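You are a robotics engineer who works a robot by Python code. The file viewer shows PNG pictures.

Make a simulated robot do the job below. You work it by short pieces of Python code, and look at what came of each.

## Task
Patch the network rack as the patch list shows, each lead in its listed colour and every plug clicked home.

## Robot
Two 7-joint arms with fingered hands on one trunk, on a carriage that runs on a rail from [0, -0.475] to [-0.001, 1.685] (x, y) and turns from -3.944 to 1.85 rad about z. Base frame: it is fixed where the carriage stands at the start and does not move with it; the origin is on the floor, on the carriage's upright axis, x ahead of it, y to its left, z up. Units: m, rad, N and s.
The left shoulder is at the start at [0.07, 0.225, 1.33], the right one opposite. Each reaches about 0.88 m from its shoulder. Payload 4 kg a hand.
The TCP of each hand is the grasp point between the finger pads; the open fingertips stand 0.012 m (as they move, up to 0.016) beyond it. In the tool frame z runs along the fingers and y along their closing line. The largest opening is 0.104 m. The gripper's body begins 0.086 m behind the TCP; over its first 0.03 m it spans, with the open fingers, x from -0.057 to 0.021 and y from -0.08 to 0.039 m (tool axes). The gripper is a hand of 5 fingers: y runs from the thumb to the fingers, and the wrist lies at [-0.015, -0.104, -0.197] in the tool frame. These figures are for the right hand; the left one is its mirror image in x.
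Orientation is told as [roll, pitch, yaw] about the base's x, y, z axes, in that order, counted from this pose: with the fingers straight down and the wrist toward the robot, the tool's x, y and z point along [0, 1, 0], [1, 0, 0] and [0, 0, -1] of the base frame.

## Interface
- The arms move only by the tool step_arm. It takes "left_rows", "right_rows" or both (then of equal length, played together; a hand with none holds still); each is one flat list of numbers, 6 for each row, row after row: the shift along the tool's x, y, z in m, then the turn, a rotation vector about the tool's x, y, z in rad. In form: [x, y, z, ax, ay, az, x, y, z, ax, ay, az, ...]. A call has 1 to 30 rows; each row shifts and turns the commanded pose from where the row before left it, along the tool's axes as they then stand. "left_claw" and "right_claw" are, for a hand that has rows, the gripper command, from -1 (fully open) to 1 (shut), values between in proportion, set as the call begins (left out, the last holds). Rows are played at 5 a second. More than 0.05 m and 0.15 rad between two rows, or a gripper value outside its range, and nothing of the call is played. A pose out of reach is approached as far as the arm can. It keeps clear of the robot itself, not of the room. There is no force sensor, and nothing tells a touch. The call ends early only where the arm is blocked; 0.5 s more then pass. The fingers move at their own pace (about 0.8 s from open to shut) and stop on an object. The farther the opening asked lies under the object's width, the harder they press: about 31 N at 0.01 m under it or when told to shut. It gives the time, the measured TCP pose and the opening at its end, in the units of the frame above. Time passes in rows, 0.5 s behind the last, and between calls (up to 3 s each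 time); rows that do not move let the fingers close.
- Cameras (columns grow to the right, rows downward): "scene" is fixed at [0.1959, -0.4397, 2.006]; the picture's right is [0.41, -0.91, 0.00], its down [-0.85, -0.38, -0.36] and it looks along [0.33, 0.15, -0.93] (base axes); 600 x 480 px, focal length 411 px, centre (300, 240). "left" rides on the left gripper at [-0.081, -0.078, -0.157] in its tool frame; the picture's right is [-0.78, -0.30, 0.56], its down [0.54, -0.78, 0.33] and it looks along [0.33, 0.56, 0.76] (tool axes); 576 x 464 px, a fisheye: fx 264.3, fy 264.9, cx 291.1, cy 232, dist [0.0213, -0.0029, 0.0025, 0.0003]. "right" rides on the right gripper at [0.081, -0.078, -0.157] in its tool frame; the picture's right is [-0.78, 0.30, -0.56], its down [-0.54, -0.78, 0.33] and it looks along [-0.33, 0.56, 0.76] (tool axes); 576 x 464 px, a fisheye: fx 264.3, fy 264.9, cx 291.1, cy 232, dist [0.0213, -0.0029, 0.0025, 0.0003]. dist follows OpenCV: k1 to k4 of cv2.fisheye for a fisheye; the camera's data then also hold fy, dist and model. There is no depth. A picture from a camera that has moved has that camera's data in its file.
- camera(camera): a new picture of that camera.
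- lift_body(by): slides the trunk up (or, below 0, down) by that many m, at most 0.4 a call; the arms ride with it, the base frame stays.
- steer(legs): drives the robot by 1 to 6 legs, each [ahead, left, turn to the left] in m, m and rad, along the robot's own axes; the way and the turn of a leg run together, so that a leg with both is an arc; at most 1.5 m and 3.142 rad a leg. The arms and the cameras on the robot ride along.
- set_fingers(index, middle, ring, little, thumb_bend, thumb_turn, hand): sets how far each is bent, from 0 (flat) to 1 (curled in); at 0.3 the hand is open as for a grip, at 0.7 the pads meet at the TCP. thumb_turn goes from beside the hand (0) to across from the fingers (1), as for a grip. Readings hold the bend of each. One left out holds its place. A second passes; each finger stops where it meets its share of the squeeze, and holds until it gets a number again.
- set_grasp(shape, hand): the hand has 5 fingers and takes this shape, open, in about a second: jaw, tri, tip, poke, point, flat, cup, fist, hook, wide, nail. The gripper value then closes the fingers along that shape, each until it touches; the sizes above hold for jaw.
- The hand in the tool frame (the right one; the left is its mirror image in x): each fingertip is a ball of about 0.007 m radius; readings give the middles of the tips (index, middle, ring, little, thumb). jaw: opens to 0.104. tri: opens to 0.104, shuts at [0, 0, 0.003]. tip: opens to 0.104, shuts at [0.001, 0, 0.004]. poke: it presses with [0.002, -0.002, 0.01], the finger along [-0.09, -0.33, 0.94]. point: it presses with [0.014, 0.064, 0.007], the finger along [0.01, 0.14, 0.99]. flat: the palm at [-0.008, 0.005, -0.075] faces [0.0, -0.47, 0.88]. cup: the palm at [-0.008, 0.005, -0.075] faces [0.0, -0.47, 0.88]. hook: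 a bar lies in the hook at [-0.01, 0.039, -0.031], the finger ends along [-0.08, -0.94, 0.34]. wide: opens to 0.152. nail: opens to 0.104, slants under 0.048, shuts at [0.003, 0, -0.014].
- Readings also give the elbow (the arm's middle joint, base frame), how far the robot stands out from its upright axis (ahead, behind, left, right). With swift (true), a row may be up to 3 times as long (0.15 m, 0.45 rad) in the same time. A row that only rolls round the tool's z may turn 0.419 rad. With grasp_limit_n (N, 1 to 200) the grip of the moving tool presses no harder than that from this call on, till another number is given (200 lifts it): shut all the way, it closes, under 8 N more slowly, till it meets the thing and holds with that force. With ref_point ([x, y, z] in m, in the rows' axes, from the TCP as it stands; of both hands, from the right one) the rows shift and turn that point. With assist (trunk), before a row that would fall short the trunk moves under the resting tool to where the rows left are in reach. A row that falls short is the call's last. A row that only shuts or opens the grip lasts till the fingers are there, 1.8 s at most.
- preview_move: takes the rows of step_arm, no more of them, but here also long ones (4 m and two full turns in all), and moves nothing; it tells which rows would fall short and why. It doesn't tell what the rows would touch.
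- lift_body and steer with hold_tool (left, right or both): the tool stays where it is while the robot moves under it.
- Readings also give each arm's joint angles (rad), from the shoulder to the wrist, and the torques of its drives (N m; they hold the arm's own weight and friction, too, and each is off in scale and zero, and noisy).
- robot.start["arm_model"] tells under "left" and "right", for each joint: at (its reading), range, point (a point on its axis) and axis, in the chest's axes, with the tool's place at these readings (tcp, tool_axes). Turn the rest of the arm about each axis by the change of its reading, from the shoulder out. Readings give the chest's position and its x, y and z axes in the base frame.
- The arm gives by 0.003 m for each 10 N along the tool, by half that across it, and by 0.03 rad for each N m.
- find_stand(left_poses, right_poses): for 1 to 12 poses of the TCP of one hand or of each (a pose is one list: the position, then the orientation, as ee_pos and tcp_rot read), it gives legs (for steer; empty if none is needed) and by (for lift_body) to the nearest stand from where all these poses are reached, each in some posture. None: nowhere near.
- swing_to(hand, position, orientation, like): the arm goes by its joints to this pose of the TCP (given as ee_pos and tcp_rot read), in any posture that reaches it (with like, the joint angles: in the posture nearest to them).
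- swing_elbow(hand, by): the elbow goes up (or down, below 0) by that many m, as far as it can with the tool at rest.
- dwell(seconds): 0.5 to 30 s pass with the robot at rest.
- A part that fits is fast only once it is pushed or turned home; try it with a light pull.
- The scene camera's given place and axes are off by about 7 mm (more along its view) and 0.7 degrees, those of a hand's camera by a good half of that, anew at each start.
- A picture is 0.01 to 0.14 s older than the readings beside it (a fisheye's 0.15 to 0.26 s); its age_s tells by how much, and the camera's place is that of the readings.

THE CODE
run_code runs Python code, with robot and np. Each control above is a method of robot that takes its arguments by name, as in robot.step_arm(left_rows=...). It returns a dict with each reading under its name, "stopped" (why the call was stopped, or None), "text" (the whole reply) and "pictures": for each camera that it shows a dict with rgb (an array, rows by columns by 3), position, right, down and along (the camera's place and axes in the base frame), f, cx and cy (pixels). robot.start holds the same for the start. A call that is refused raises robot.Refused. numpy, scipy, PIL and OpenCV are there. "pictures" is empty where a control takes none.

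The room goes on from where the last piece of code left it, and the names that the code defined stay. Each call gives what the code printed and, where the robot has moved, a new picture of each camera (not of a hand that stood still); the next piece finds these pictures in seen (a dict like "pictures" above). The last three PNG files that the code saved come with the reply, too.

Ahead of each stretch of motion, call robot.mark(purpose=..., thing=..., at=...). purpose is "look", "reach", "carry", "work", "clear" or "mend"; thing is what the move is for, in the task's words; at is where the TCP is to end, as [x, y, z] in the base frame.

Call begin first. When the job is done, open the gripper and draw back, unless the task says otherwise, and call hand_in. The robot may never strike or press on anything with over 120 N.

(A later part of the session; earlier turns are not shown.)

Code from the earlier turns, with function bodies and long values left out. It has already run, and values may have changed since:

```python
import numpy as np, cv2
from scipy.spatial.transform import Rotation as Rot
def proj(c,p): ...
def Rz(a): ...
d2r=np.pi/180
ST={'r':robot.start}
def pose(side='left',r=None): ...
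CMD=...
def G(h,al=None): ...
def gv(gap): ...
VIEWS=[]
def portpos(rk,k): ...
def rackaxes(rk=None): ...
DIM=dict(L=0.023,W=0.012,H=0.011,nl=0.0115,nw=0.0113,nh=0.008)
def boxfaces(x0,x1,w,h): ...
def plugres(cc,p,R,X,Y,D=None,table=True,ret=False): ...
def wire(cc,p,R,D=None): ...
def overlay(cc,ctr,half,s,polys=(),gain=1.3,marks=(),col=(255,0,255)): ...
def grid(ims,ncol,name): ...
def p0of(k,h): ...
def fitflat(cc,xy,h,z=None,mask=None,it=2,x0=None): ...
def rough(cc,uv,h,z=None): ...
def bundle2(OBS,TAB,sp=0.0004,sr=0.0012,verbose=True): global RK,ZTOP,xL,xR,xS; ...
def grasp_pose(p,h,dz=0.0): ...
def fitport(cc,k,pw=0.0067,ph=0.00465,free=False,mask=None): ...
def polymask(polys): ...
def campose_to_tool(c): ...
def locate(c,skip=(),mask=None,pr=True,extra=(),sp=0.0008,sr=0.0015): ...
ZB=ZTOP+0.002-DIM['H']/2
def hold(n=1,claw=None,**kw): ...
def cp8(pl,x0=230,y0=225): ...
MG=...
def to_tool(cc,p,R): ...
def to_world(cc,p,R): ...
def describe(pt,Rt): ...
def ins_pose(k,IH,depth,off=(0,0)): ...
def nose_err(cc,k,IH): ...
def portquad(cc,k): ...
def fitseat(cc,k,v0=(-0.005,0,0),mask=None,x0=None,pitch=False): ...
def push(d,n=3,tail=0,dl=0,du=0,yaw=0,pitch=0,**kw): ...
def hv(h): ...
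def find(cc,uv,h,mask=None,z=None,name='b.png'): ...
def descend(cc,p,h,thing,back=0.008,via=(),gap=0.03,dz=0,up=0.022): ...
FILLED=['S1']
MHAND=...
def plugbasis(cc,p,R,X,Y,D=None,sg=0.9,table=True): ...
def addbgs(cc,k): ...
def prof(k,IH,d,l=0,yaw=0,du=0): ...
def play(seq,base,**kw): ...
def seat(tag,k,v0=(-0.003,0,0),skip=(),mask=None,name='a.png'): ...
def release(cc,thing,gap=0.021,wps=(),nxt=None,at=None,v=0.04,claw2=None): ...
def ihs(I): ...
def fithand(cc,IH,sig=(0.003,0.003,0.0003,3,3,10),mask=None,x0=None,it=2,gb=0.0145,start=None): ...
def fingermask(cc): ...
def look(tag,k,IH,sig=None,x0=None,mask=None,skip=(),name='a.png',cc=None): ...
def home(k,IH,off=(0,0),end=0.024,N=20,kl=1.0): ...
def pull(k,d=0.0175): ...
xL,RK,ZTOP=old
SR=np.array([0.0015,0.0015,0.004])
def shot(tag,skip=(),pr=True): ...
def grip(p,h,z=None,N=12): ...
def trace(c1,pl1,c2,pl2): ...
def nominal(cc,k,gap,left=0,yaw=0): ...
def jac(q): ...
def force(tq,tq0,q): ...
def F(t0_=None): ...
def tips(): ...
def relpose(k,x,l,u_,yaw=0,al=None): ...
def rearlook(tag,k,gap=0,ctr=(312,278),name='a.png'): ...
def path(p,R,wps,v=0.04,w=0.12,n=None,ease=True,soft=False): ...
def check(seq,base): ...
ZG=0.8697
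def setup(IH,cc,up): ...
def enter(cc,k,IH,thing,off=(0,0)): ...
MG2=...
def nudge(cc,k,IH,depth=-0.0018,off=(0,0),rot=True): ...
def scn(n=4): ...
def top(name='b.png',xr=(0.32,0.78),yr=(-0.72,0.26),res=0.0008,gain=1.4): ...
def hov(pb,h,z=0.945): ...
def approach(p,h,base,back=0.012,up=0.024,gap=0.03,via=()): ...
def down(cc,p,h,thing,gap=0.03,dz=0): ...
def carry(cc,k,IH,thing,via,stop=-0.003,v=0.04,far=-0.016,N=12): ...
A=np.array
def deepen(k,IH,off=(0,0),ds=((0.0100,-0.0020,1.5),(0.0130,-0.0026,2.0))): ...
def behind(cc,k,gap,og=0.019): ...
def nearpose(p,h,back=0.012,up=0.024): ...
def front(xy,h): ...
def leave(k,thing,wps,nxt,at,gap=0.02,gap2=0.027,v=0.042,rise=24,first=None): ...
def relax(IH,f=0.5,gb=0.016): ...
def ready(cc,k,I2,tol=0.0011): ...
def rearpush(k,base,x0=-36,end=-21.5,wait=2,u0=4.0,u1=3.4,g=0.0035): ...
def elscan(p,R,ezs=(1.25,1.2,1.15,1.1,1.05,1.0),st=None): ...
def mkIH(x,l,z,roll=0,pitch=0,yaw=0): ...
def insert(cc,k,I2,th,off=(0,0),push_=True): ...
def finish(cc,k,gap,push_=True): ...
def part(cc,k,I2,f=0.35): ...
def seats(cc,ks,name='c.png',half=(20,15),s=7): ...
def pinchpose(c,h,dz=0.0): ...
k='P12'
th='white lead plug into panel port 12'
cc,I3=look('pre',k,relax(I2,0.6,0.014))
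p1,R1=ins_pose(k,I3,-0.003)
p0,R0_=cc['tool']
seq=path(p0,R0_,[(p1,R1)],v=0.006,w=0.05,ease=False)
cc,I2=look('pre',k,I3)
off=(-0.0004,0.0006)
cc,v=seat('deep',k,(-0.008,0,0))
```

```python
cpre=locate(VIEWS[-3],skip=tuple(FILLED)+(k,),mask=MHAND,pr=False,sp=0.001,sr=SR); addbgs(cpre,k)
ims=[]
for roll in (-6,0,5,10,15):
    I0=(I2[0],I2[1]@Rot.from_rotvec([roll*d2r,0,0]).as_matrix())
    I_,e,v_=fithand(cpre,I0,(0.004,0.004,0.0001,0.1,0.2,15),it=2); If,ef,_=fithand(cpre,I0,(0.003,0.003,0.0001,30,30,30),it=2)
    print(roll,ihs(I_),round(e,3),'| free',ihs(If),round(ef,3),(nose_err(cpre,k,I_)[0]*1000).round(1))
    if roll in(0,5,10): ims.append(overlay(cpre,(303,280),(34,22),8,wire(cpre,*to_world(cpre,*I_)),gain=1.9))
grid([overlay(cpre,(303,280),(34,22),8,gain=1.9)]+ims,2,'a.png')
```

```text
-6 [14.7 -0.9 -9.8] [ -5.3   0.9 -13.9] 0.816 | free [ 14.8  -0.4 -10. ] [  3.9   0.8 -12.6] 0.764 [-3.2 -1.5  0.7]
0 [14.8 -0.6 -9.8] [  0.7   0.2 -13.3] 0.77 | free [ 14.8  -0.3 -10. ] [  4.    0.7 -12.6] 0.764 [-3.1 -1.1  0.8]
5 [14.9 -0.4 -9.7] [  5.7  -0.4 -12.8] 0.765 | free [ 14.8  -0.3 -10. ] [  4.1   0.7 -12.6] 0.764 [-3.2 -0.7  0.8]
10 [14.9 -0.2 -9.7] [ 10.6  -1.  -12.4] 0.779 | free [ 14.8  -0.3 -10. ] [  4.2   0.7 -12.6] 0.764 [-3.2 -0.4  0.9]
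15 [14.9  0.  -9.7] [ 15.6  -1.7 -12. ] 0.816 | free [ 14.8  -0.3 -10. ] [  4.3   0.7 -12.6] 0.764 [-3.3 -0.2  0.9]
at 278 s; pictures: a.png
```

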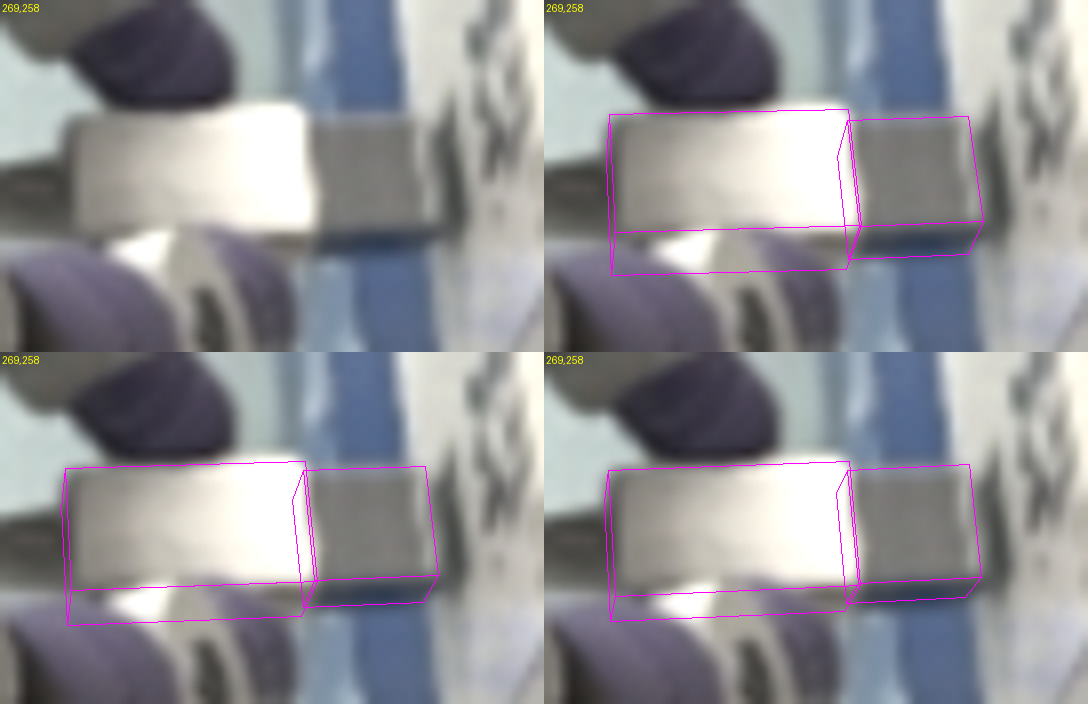

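```python
robot.mark(purpose='mend',thing=th,at=[float(a) for a in ins_pose(k,I2,-0.0025)[0]])
I4=(I2[0],I2[1]@Rot.from_rotvec([4.5*d2r,0,0]).as_matrix())
seq=[prof(k,I2,0.003,-0.0004,0.3,0.0006),ins_pose(k,I2,-0.002),ins_pose(k,I4,-0.003),ins_pose(k,I4,-0.003),ins_pose(k,I4,-0.003)]
play(seq,CMD['left'],left_claw=1.0,grasp_limit_n=6); print(ST['r']['left_finger_gap'])
cc,I2=look('pre',k,I4,sig=(0.004,0.004,0.0001,10,0.2,15),mask=MG2); print((cc['tool'][0]-pose()[0])*1000)
```

```text
0.0035
  in hand [ 13.8   2.5 -10.8] [-0.7 -0.2 -0.6] fit 0.73 shift [ 1.9 -0.  -0. ] | free [ 13.9   2.7 -11.3] [-0.7  1.7  0.2] | tips [-1.1 12.7  4.6] [  1.1 -11.3   3.4]
  nose (in,left,up) mm [-4.9  5.7 -2.1] rot deg [-5.8  0.3 13.3] tq [-0.69, 0.63, -0.11] ports 2
[ 1.23071902 -1.4447473   0.53750617]
at 279 s; pictures: scene, left, a.png
```

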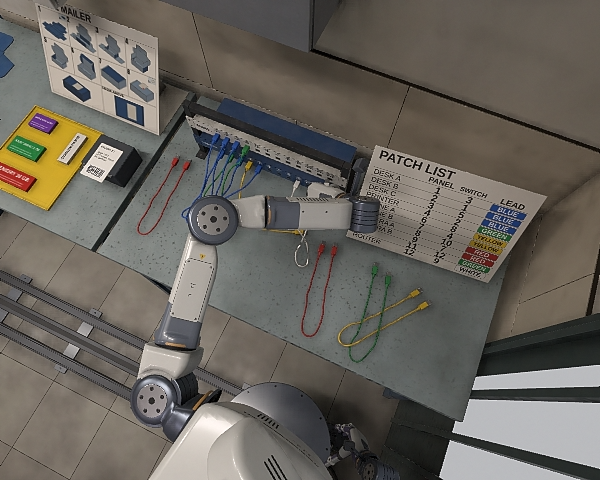

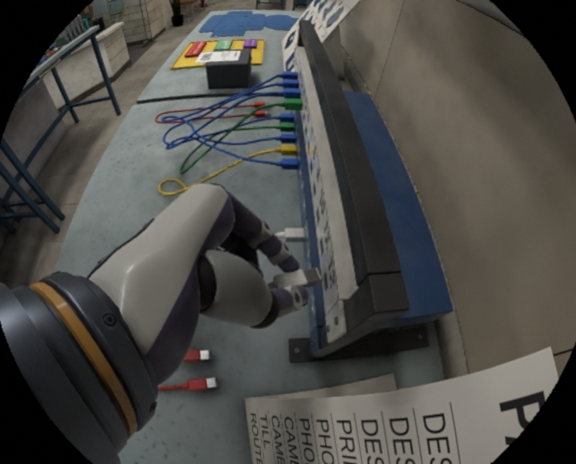

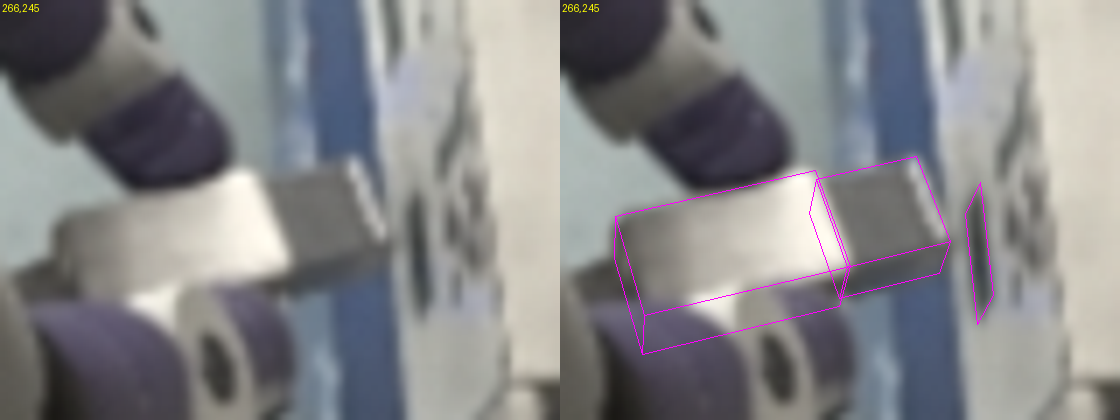

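```python
I5=setup(I2,cc,-9.3); print(ihs(I5))
nudge(cc,k,I5,depth=-0.0025)
cc,I2=look('pre',k,I5,mask=MG2); print((cc['tool'][0]-pose()[0])*1000)
```

```text
[13.3  1.9 -9.3] [-0.7 -0.2 -0.6]
  in hand [13.   0.9 -9.5] [-0.5 -0.2 -4.7] fit 0.77 shift [0.4 0.1 0. ] | free [ 13.    1.4 -10.5] [ 2.7  3.4 -3. ] | tips [-0.6 11.1  5.1] [  3.1 -11.9   3.9]
  nose (in,left,up) mm [-3.2 -0.5  0.2] rot deg [ 0.3 -0.1 -4.3] tq [-0.77, 0.57, -0.05] ports 4
[ 0.31226771 -0.35474884  0.83456556]
at 281 s; pictures: scene, left, a.png
```

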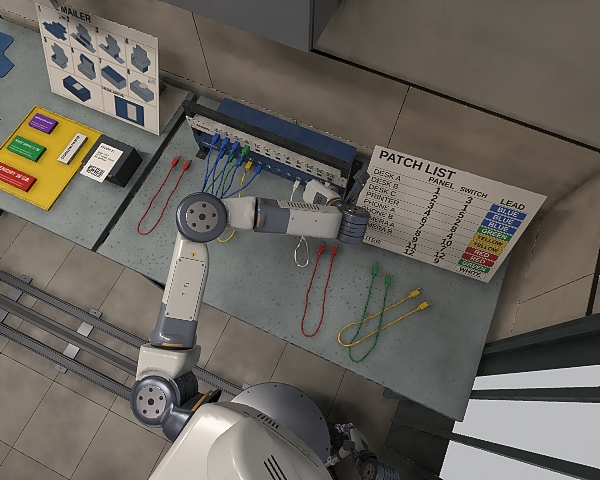

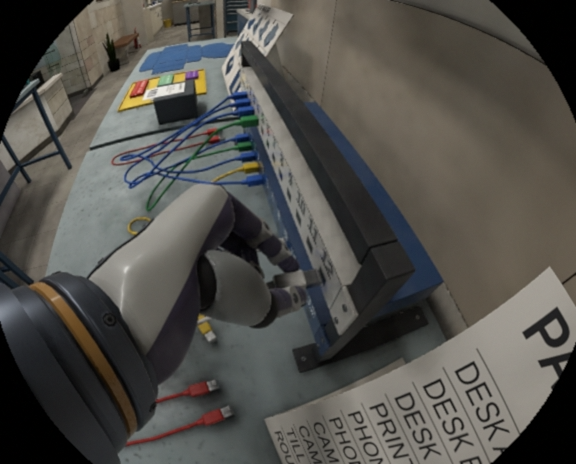

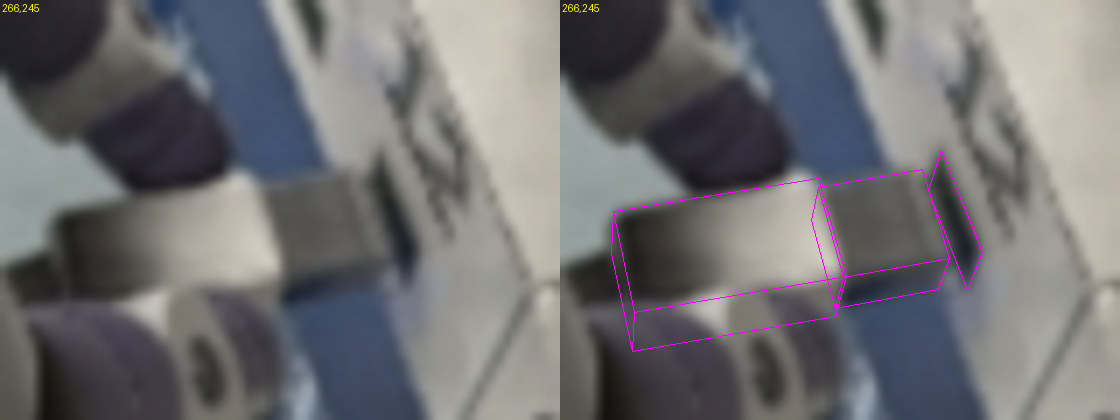

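```python
I6=mkIH(13.0,1.1,-9.9,1.0,3.0,-4.0)
I6,e,_=fithand(cc,I6,(0.004,0.004,0.0001,1.5,0.2,15),mask=MG2,it=2); I6=setup(I6,cc,-9.9); print(ihs(I6),e,(nose_err(cc,k,I6)[0]*1000).round(1))
nudge(cc,k,I6,depth=-0.002,off=(0,-0.0003))
cc,I2=look('pre',k,I6,mask=MG2); print((cc['tool'][0]-pose()[0])*1000)
```

```text
[12.8  1.1 -9.9] [ 1.3  3.  -3.2] 0.7625706009848185 [-3.3  0.  -0.8]
  in hand [13.   1.2 -9.8] [ 1.1  3.  -3.5] fit 0.71 shift [-0.2  0.1 -0. ] | free [13.   1.1 -9.7] [ 0.4  2.6 -3.7] | tips [-0.6 11.1  5.1] [  3.1 -11.9   3.9]
  nose (in,left,up) mm [-1.6 -1.4 -0.7] rot deg [-0.5  0.1 -0.5] tq [-0.76, 0.51, -0.16] ports 5
[ 1.63036562 -0.57152541  1.05249809]
at 282 s; pictures: scene, a.png
```

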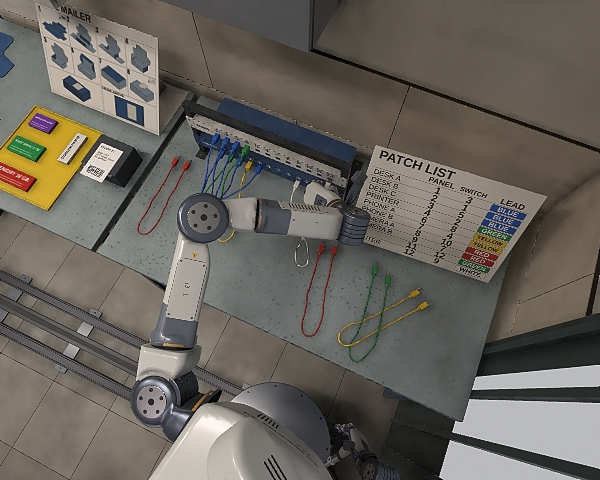

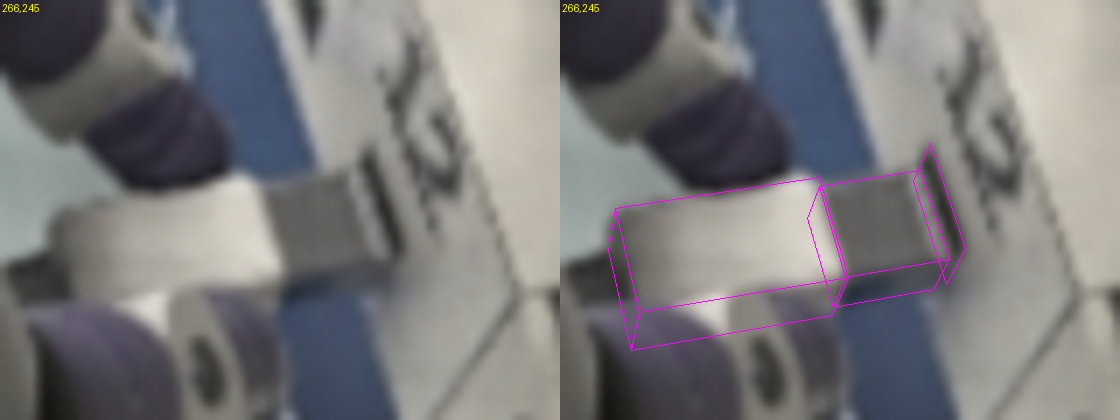

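```python
nudge(cc,k,I2,depth=-0.0016,off=(-0.0003,-0.0001),rot=False)
cc,I2=look('pre',k,I2,mask=MG2,name='b.png'); print((cc['tool'][0]-pose()[0])*1000)
if ready(cc,k,I2,0.0009):
    l,du=part(cc,k,I2,0.4)
    robot.mark(purpose='work',thing=th,at=[float(a) for a in relpose(k,-31,0,3.3)[0]])
    play([prof(k,I2,-0.0008,l,0,du),prof(k,I2,0.001,l,0,du),prof(k,I2,0.003,l,0,du),prof(k,I2,0.0055,l-0.0004,0.3,du)],cc['tool'])
    cc,v=seat('enter',k,(-0.009,0,0),mask=MG2); print('  F',F(),tips())
```

```text
in hand [13.   1.1 -9.8] [ 1.1  3.  -3.5] fit 0.7 shift [ 0.  0. -0.] | free [13.   1.1 -9.8] [ 0.7  2.9 -3.5] | tips [-0.6 11.1  5.1] [  3.1 -11.9   3.9]
  nose (in,left,up) mm [-1.5 -1.1 -0.3] rot deg [-0.5  0.1 -0.5] tq [-0.79, 0.56, -0.11] ports 5
[ 2.0872419  -0.19320425 -0.22969429]
at 283 s; pictures: scene, b.png
```

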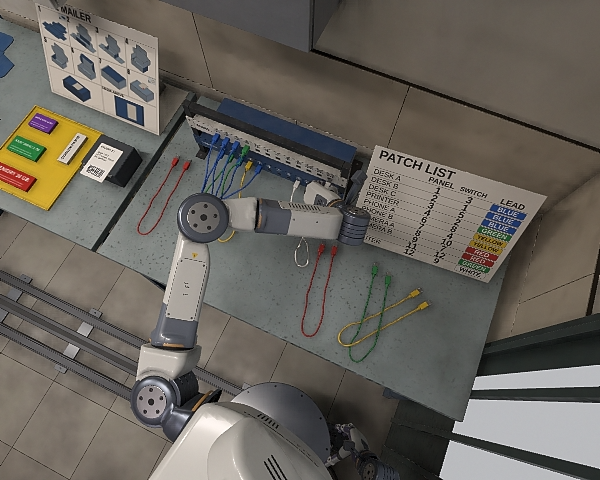

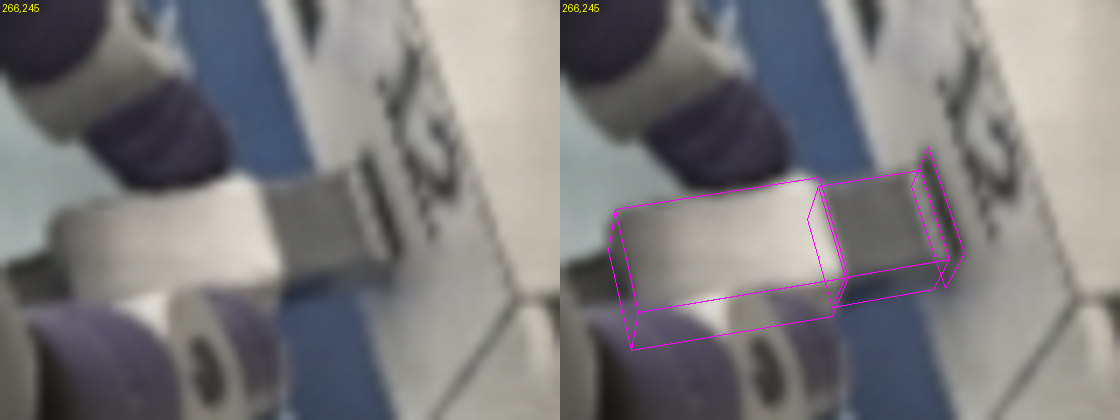

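```python
l,du=-0.0004,-0.0002
robot.mark(purpose='work',thing=th,at=[float(a) for a in relpose(k,-31,0,3.3)[0]])
play([prof(k,I2,-0.0010,l,0,du),prof(k,I2,0.0005,l,0,du),prof(k,I2,0.0025,l,0,du),prof(k,I2,0.0055,l-0.0004,0.3,du)],cc['tool'])
cc,v=seat('enter',k,(-0.009,0,0),mask=MG2); print('  F',F(),tips())
```

```text
seat P12 gap mm 9.7 left 0.8 yaw -3.0 fit 1.00
  tcp rel port [-21.8  -0.9  10.2] cmd [-19.9  -2.6   8.9] tq [-1.31, 0.26, -0.01] gap 0.0032
  F [1.8 1.3 2.6] (array([-0.7, 12.8,  5.2]), array([  3.1, -11.9,   3.9]))
at 284 s; pictures: scene, left, a.png
```

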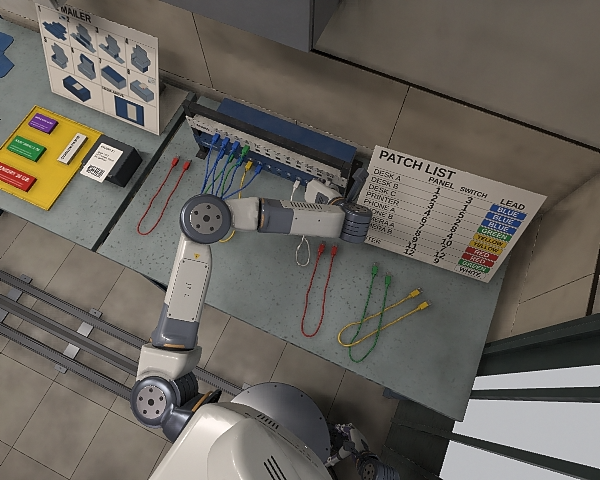

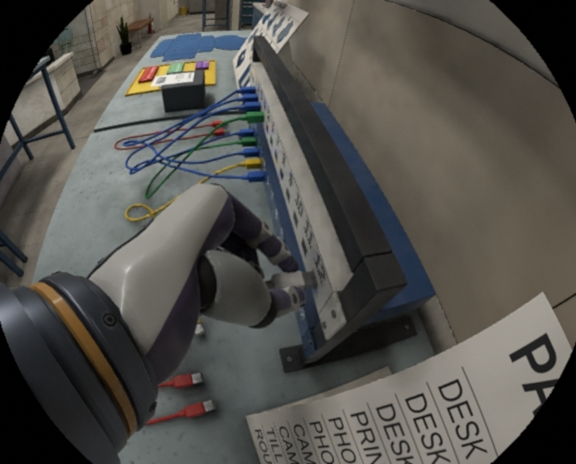

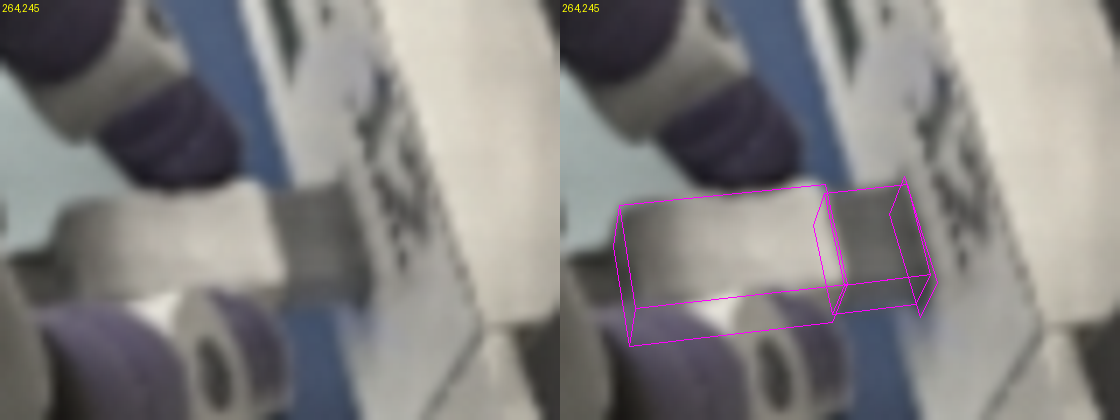

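```python
play([prof(k,I2,0.0085,-0.0018,1.0,-0.0003),prof(k,I2,0.0115,-0.0028,1.8,-0.0003)],CMD['left'],left_claw=1.0,grasp_limit_n=10)
cc,v=seat('deep',k,(-0.007,0,0),mask=MG2); print('  F',F(),tips())
```

```text
seat P12 gap mm 7.1 left 1.3 yaw -4.7 fit 0.97
  tcp rel port [-19.1  -2.   10.5] cmd [-13.8  -4.5   8.8] tq [-1.62, -0.41, 0.0] gap 0.0038
  F [ 5.1 -0.3  1.9] (array([-2.1, 12.5,  4.5]), array([ 3.6, -9.4,  2.8]))
at 285 s; pictures: scene, left, a.png
```

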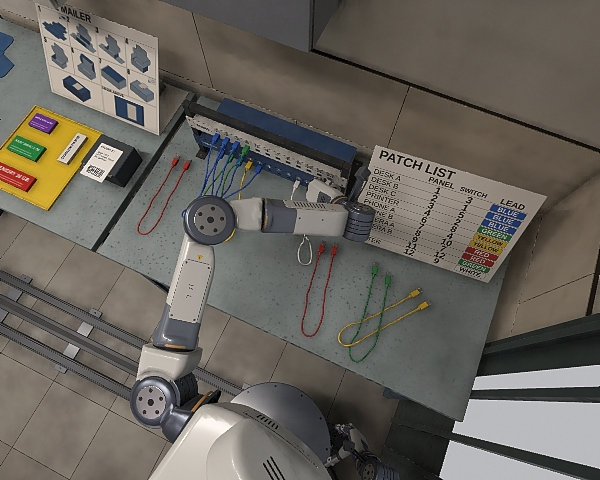

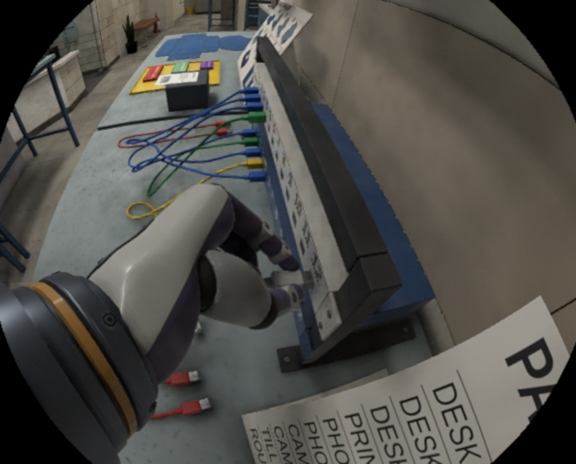

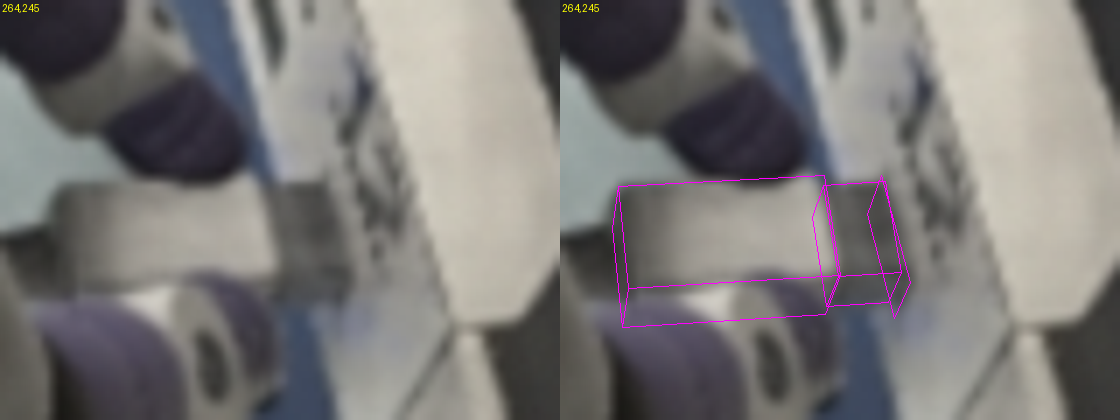

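```python
cc=finish(cc,k,-v[0])
sc=top('b.png',xr=(0.34,0.76),yr=(-0.48,0.1),res=0.0006)
```

```text
tcp rel port [-41.9   2.3   5.3] cmd [-42.1   0.    4. ] F [-1.6  1.5  2.1] tips (array([ 0.4, 17. ,  4.7]), array([ -0.3, -17.1,   2.6])) gap 0.0188 ports 6
  seat P12 gap mm 6.5 left 1.0 yaw -5.8 fit 1.19
  tcp rel port [-31.4  -4.2   3.3] cmd [-20.5  -5.5   3.4] F [19.6 -4.2  3.4] tips (array([-0.2, 11.9,  5. ]), array([ 0.9, -7.4,  2.2])) gap 0.0034 ports 4
  seat P12 gap mm 0.3 left 0.6 yaw -0.2 fit 0.94
at 288 s; pictures: scene, left, a.png, b.png
```

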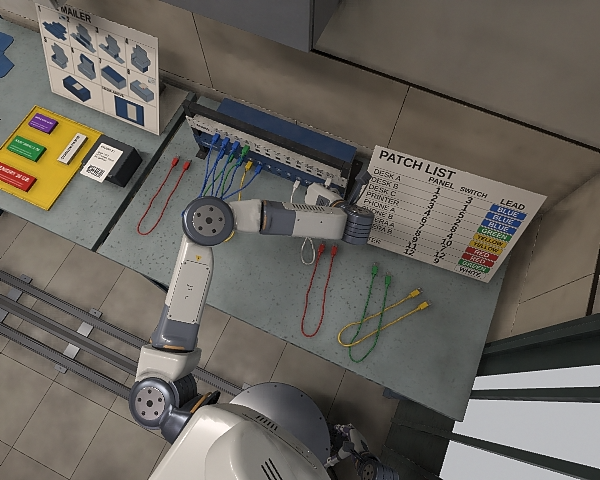

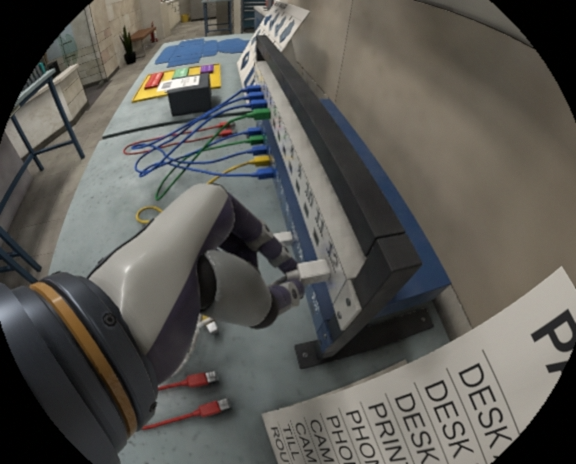

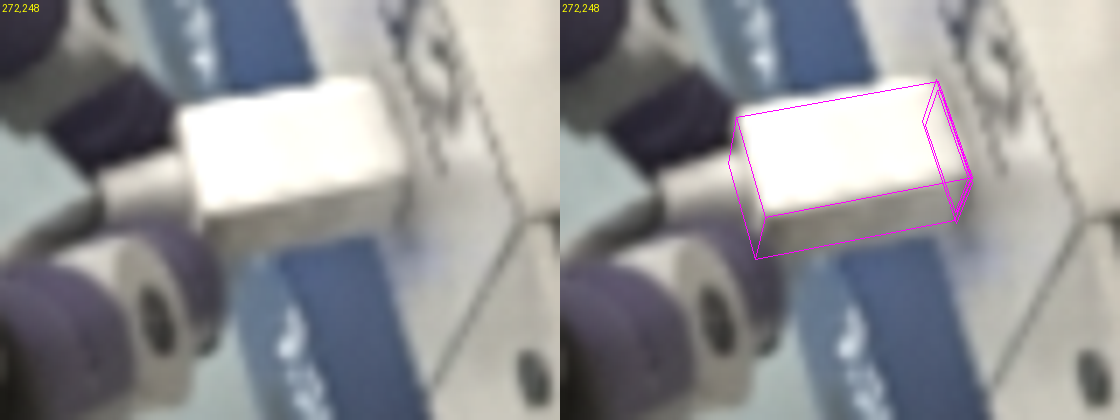

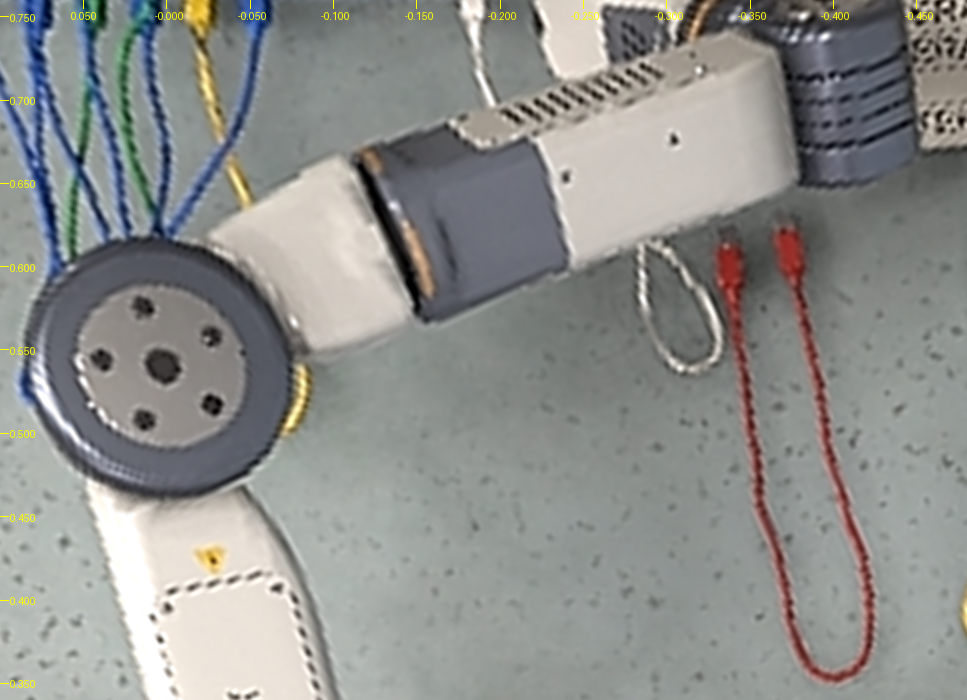

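```python
FILLED.append('P12')
leave('P12','white lead plug in panel port 12',[(A([0.665,-0.25,1.04]),G(-12)),(A([0.62,-0.205,0.99]),G(-42)),(A([0.598,-0.205,0.918]),G(-66))],'yellow lead plug for panel port 7',[0.617,-0.253,ZG],gap2=0.026)
cc=shot('hover',pr=True)
p,h=find(cc,proj(cc,A([0.619,-0.2565,ZB])),-70)
sc=top('c.png',xr=(0.44,0.76),yr=(-0.42,0.0),res=0.0005)
```

```text
rows 16 q [ 1.81  1.36 -2.16  2.11 -2.61  0.64 -1.  ] el [0.2455, 0.1019, 1.165] t 293.2
  locate ['P5', 'P6', 'P7', 'P8', 'P9', 'P10', 'P11', 'S6', 'S7', 'S8', 'S10', 'S11', 'S12'] [ 1.4  1.4  1.1 -1.4 -0.5  5.2] rms 0.29 tcp [ 0.597  -0.2057  0.9207]
  plug [ 0.6231 -0.2677  0.8646] -68.7 fit 1.61
at 293 s; pictures: scene, left, b.png, c.png
```

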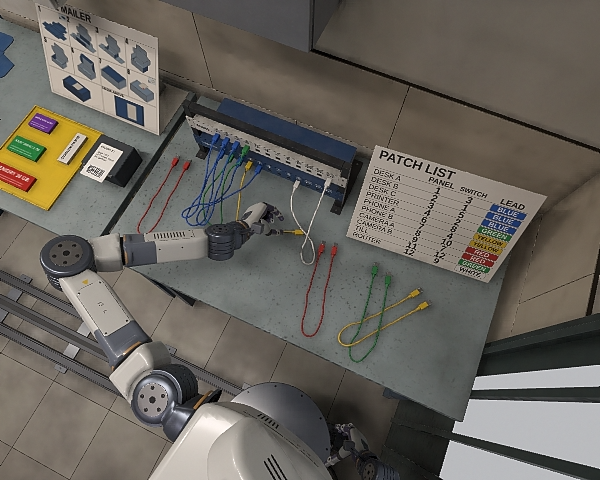

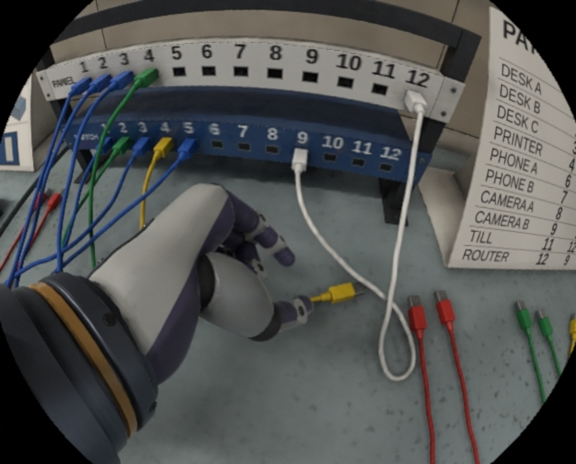

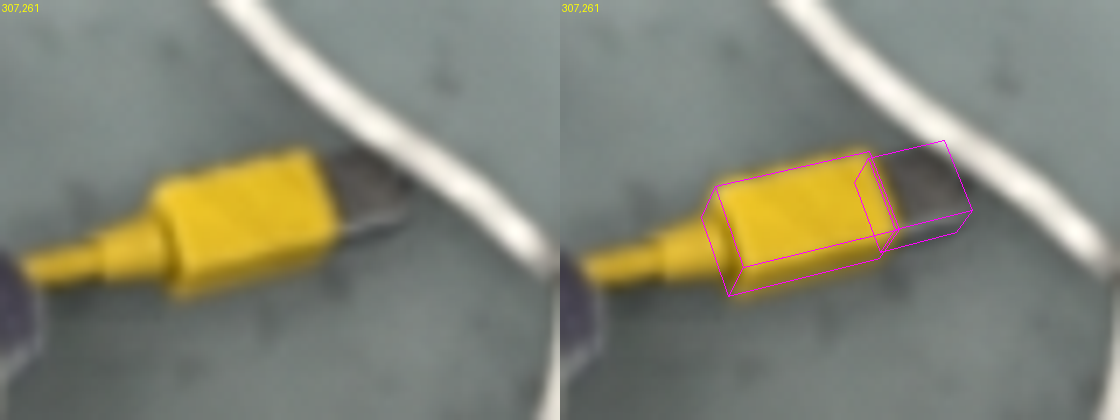

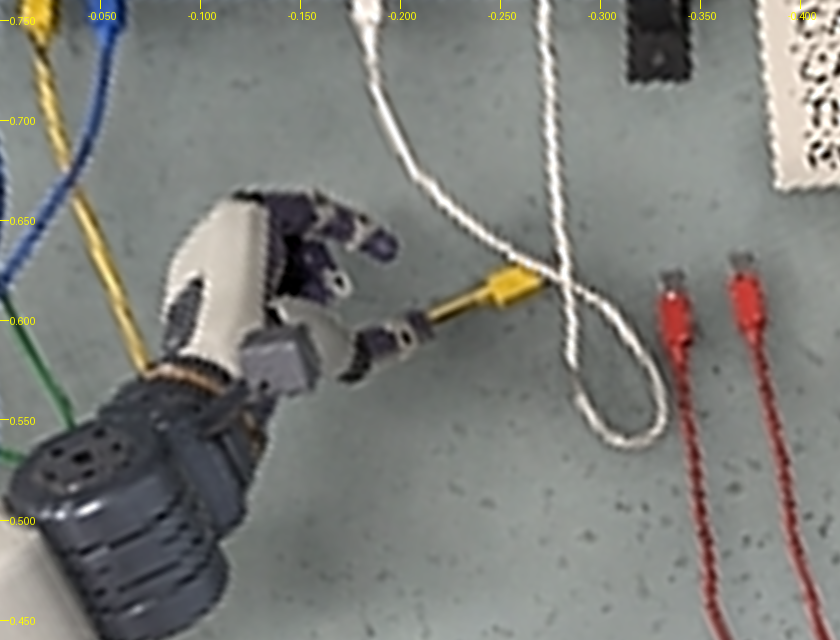

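```python
h=-68.5; p=A([0.6231,-0.2674,ZB]); tp,tR=grasp_pose(p,h); tp[2]=ZG+0.0006
robot.mark(purpose='reach',thing='yellow lead plug for panel port 7',at=[float(a) for a in tp])
p0,R0_=cc['tool']
seq=path(p0,R0_,[(tp-hv(h)*0.028+[0,0,0.016],tR),(tp-hv(h)*0.01+[0,0,0.006],tR),(tp,tR)],v=0.022,w=0.1,soft=True)
check(seq,(p0,R0_)); r=play(seq,(p0,R0_),left_claw=gv(0.025)); print(np.round(r['left_joint angles'],2))
cc=shot('near',pr=True)
p,h=find(cc,proj(cc,p-hv(h)*0.0115),h,mask=MG); print(ihs(to_tool(cc,p,Rz(h*d2r))))
```

```text
[ 1.59  1.18 -2.07  1.98 -2.8   0.61 -0.79]
  locate ['P5', 'P6', 'P7', 'P8', 'P9', 'P10', 'P11', 'S6', 'S7', 'S8', 'S10', 'S11', 'S12'] [ 1.8  1.2  1.1  0.4 -0.6 -0.7] rms 0.28 tcp [ 0.6175 -0.2513  0.8725]
  plug [ 0.623  -0.2676  0.8646] -70.4 fit 2.09
[17.1 -0.7 -8. ] [ 0.1  0.4 -1.8]
at 295 s; pictures: scene, left, b.png
```

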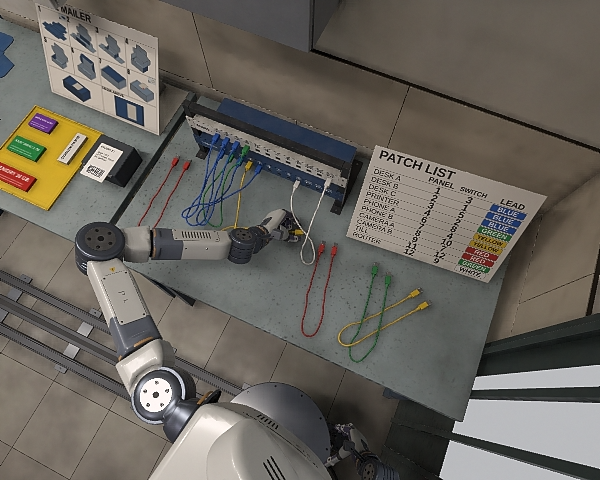

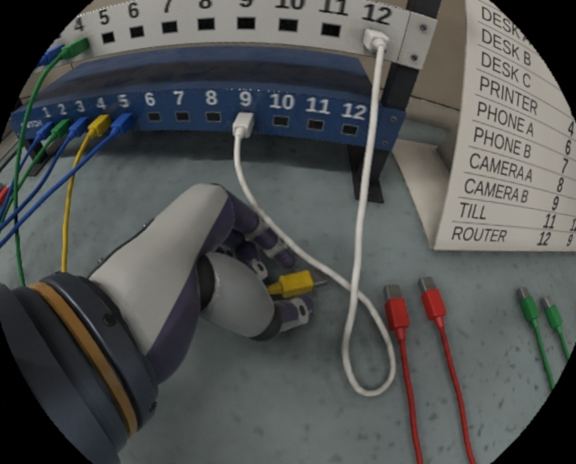

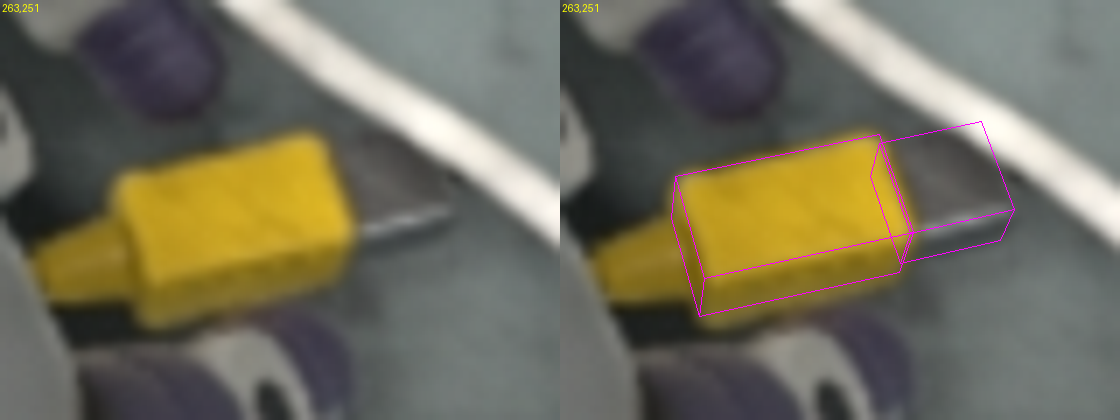

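```python
cc,IH=grip(p,-68.5,N=16)
```

```text
gap 0.0071 tips [-0.0008, 0.0122, 0.0045] [-0.0019, -0.0108, 0.0036] tq [8.05, -0.31, 3.27, 1.42, 0.01, -0.01, -0.31] t 296.4
  moved [2.  0.6 0. ] -4.2 in hand [16.1  0.8 -8.2] [-0.   0.5 -4.1] 2.14 tcp z 0.8727 ports 13
at 296 s; pictures: scene, left, a.png
```

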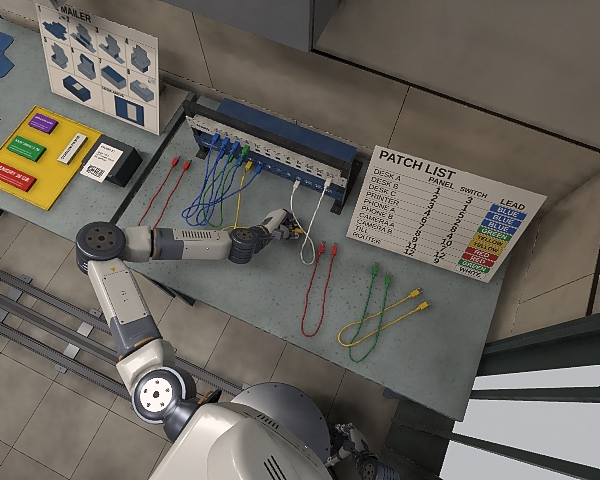

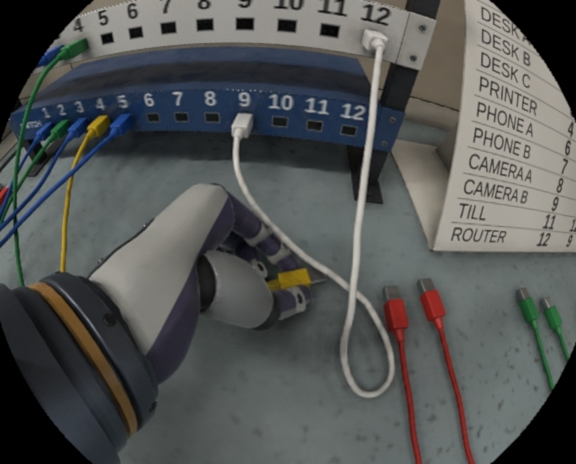

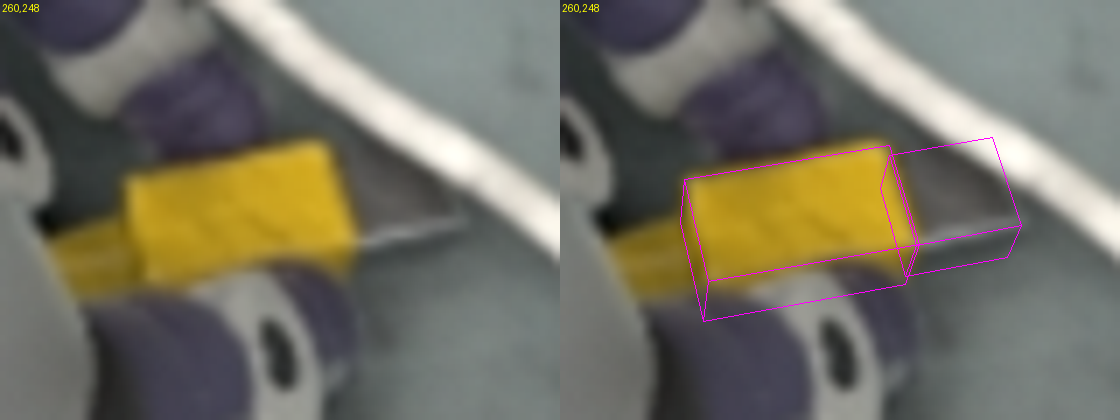

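```python
k='P7'; th='yellow lead plug into panel port 7'
IH=relax(IH,0.6,0.014)
carry(cc,k,IH,th,[(A([0.602,-0.222,0.893]),G(-66)),(A([0.605,-0.175,0.95]),G(-42)),(A([0.655,-0.14,1.012]),G(-10))],N=10,v=0.036,stop=-0.004)
cc,I2=look('pre',k,IH)
```

```text
carry rows 17 q [ 1.75  0.87 -1.82  1.69 -2.35  1.71 -0.33] gap 0.0056 t 300.6
  in hand [14.9  0.3 -9.2] [ 2.3  0.4 -7.3] fit 0.83 shift [ 1.5  0.3 -0. ] | free [14.9  0.3 -9. ] [ 4.8 -0.6 -7.4] | tips [-1.  11.5  4.4] [  1.8 -12.3   3.3]
  nose (in,left,up) mm [-4.6 -4.1 -3.7] rot deg [ 2.  -0.4 -5.3] tq [-0.93, 0.26, -0.06] ports 10
at 301 s; pictures: scene, left, a.png
```

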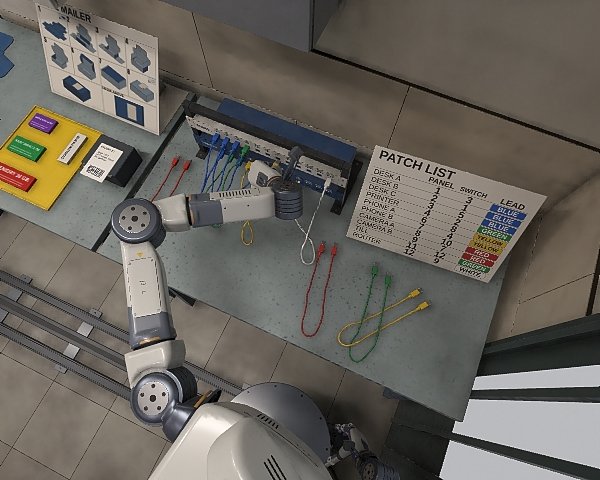

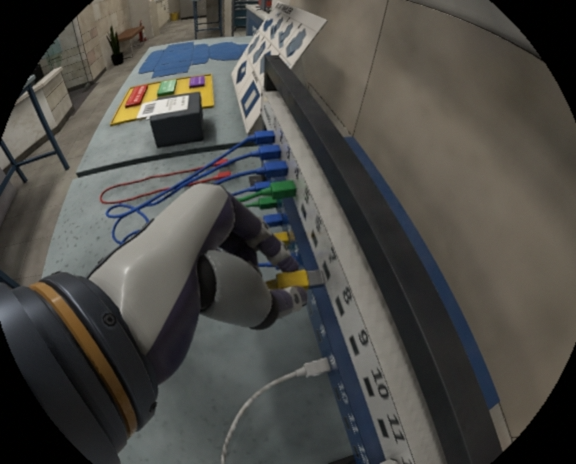

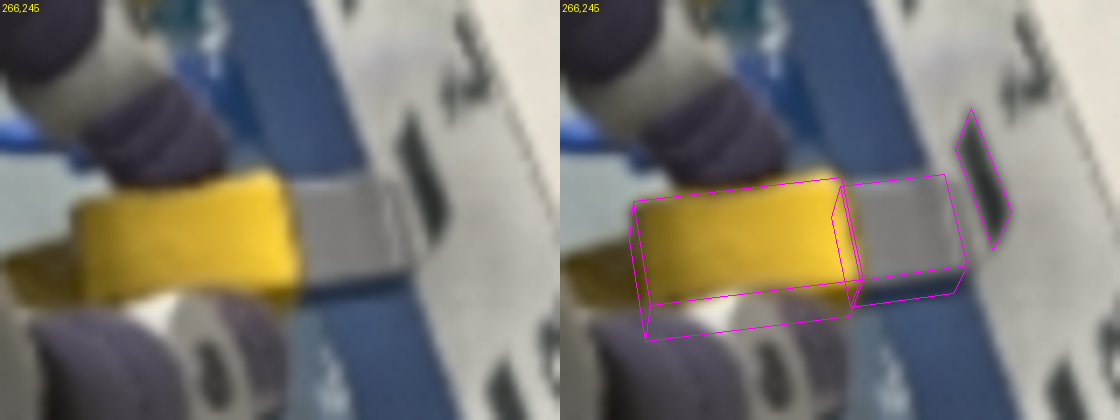

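```python
def nudge(cc,k,IH,depth=-0.0018,off=(0,0),rot=True,**kw):
    p,R=ins_pose(k,IH,depth,off); p0,R0_=cc['tool']
    if not rot:
        R=R0_; u,n,up=rackaxes(); tip=portpos(RK,k)+n*depth-u*off[0]+up*off[1]; p=tip-R@(IH[0]+IH[1][:,0]*DIM['nl'])
    seq=path(p0,R0_,[(p,R)],v=0.006,w=0.05,ease=False); play(seq+[seq[-1]]*2,(p0,R0_),**kw)
SG2=(0.004,0.004,0.0001,3.5,0.2,15)
I2=(I2[0],I2[1]@Rot.from_rotvec([1.7*d2r,0,0]).as_matrix())
nudge(cc,k,I2,depth=-0.0025,off=(-0.0003,-0.0004),left_claw=1.0,grasp_limit_n=7)
cc,I2=look('pre',k,I2,sig=SG2); print(ST['r']['left_finger_gap'])
```

```text
in hand [14.8  0.5 -9.3] [ 4.8  0.3 -7.6] fit 0.79 shift [ 0.1  0.3 -0. ] | free [14.8  0.6 -9.4] [ 5.3  0.7 -7.4] | tips [-0.9 12.   4.6] [  1.8 -12.3   3.3]
  nose (in,left,up) mm [-3.2  0.7 -0.7] rot deg [ 0.8  0.1 -0.1] tq [-0.76, 0.42, -0.07] ports 6
0.0056
at 303 s; pictures: scene, left, a.png
```

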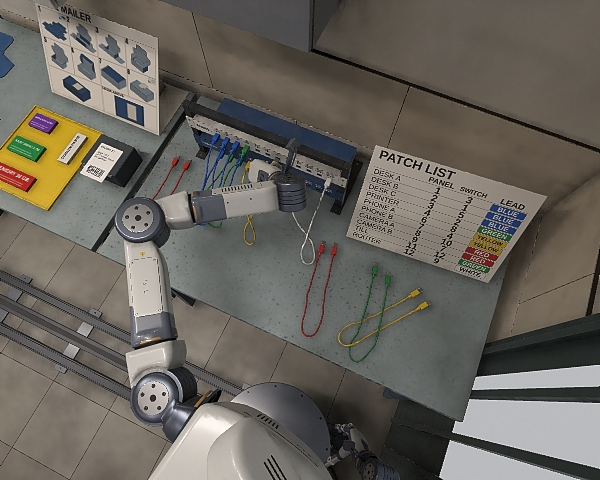

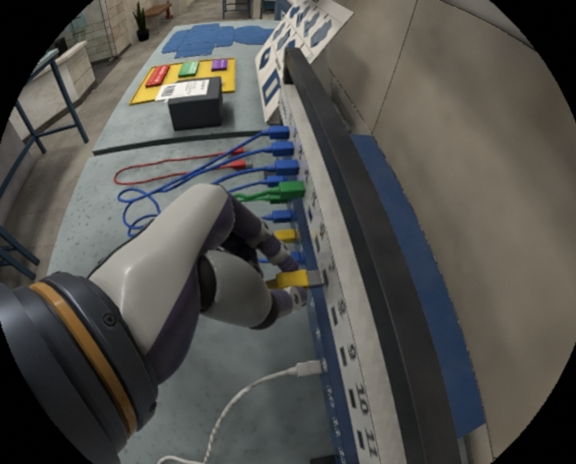

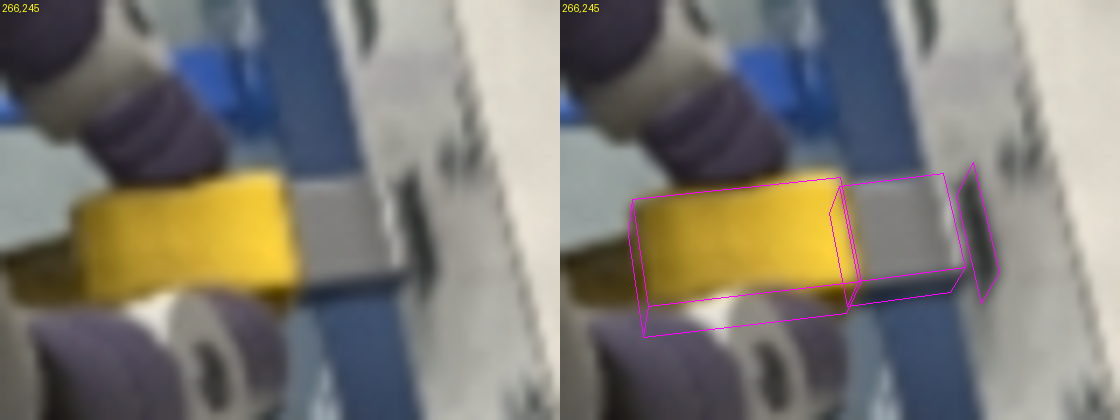

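```python
def deepen(k,IH,off=(0,0),ds=((0.0100,-0.0020,1.5),(0.0130,-0.0026,2.0))):
    play([prof(k,IH,d,off[0]+l,y,off[1]) for d,l,y in ds],CMD['left'],left_claw=1.0,grasp_limit_n=12)
    cc,v=seat('deep',k,(-0.006,0,0)); print('  F',F(),tips()); return cc,v
cc,v=insert(cc,k,I2,th,off=part(cc,k,I2,0.25))
```

```text
seat P7 gap mm 8.0 left -0.2 yaw -0.8 fit 1.00
  tcp rel port [-20.7  -2.4   9.5] cmd [-20.1  -2.8   9.1] tq [-1.12, -0.29, -0.06] gap 0.0062
  F [ 1.2 -1.7  2.2] (array([-0.8, 12.5,  4.9]), array([  3. , -10.8,   2.6]))
  seat P7 gap mm 5.7 left 0.7 yaw -3.5 fit 1.37
  tcp rel port [-17.3  -3.1  10. ] cmd [-14.4  -4.2   9.1] tq [-1.66, -1.26, 0.03] gap 0.0044
  F [ 6.5 -2.9  2.3] (array([-3.1, 12.6,  4.5]), array([ 2.7, -8.5,  1.5]))
  tcp rel port [-39.9  -0.    4.6] cmd [-40.7   0.    4. ] F [-2.2 -0.6  1.9] tips (array([ 0. , 17.4,  3.7]), array([  0.6, -17. ,   2.5])) gap 0.0211 ports 10
  seat P7 gap mm 6.4 left 0.1 yaw -1.3 fit 1.55
  tcp rel port [-27.   -3.7   4.6] cmd [-20.5  -5.5   3.4] F [10.8 -3.8  0.9] tips (array([-0.3, 11.8,  4.9]), array([  4. , -10.8,   2.3])) gap 0.008 ports 7
  seat P7 gap mm 1.5 left -0.5 yaw 6.8 fit 1.03
at 309 s; pictures: scene, left, a.png
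```

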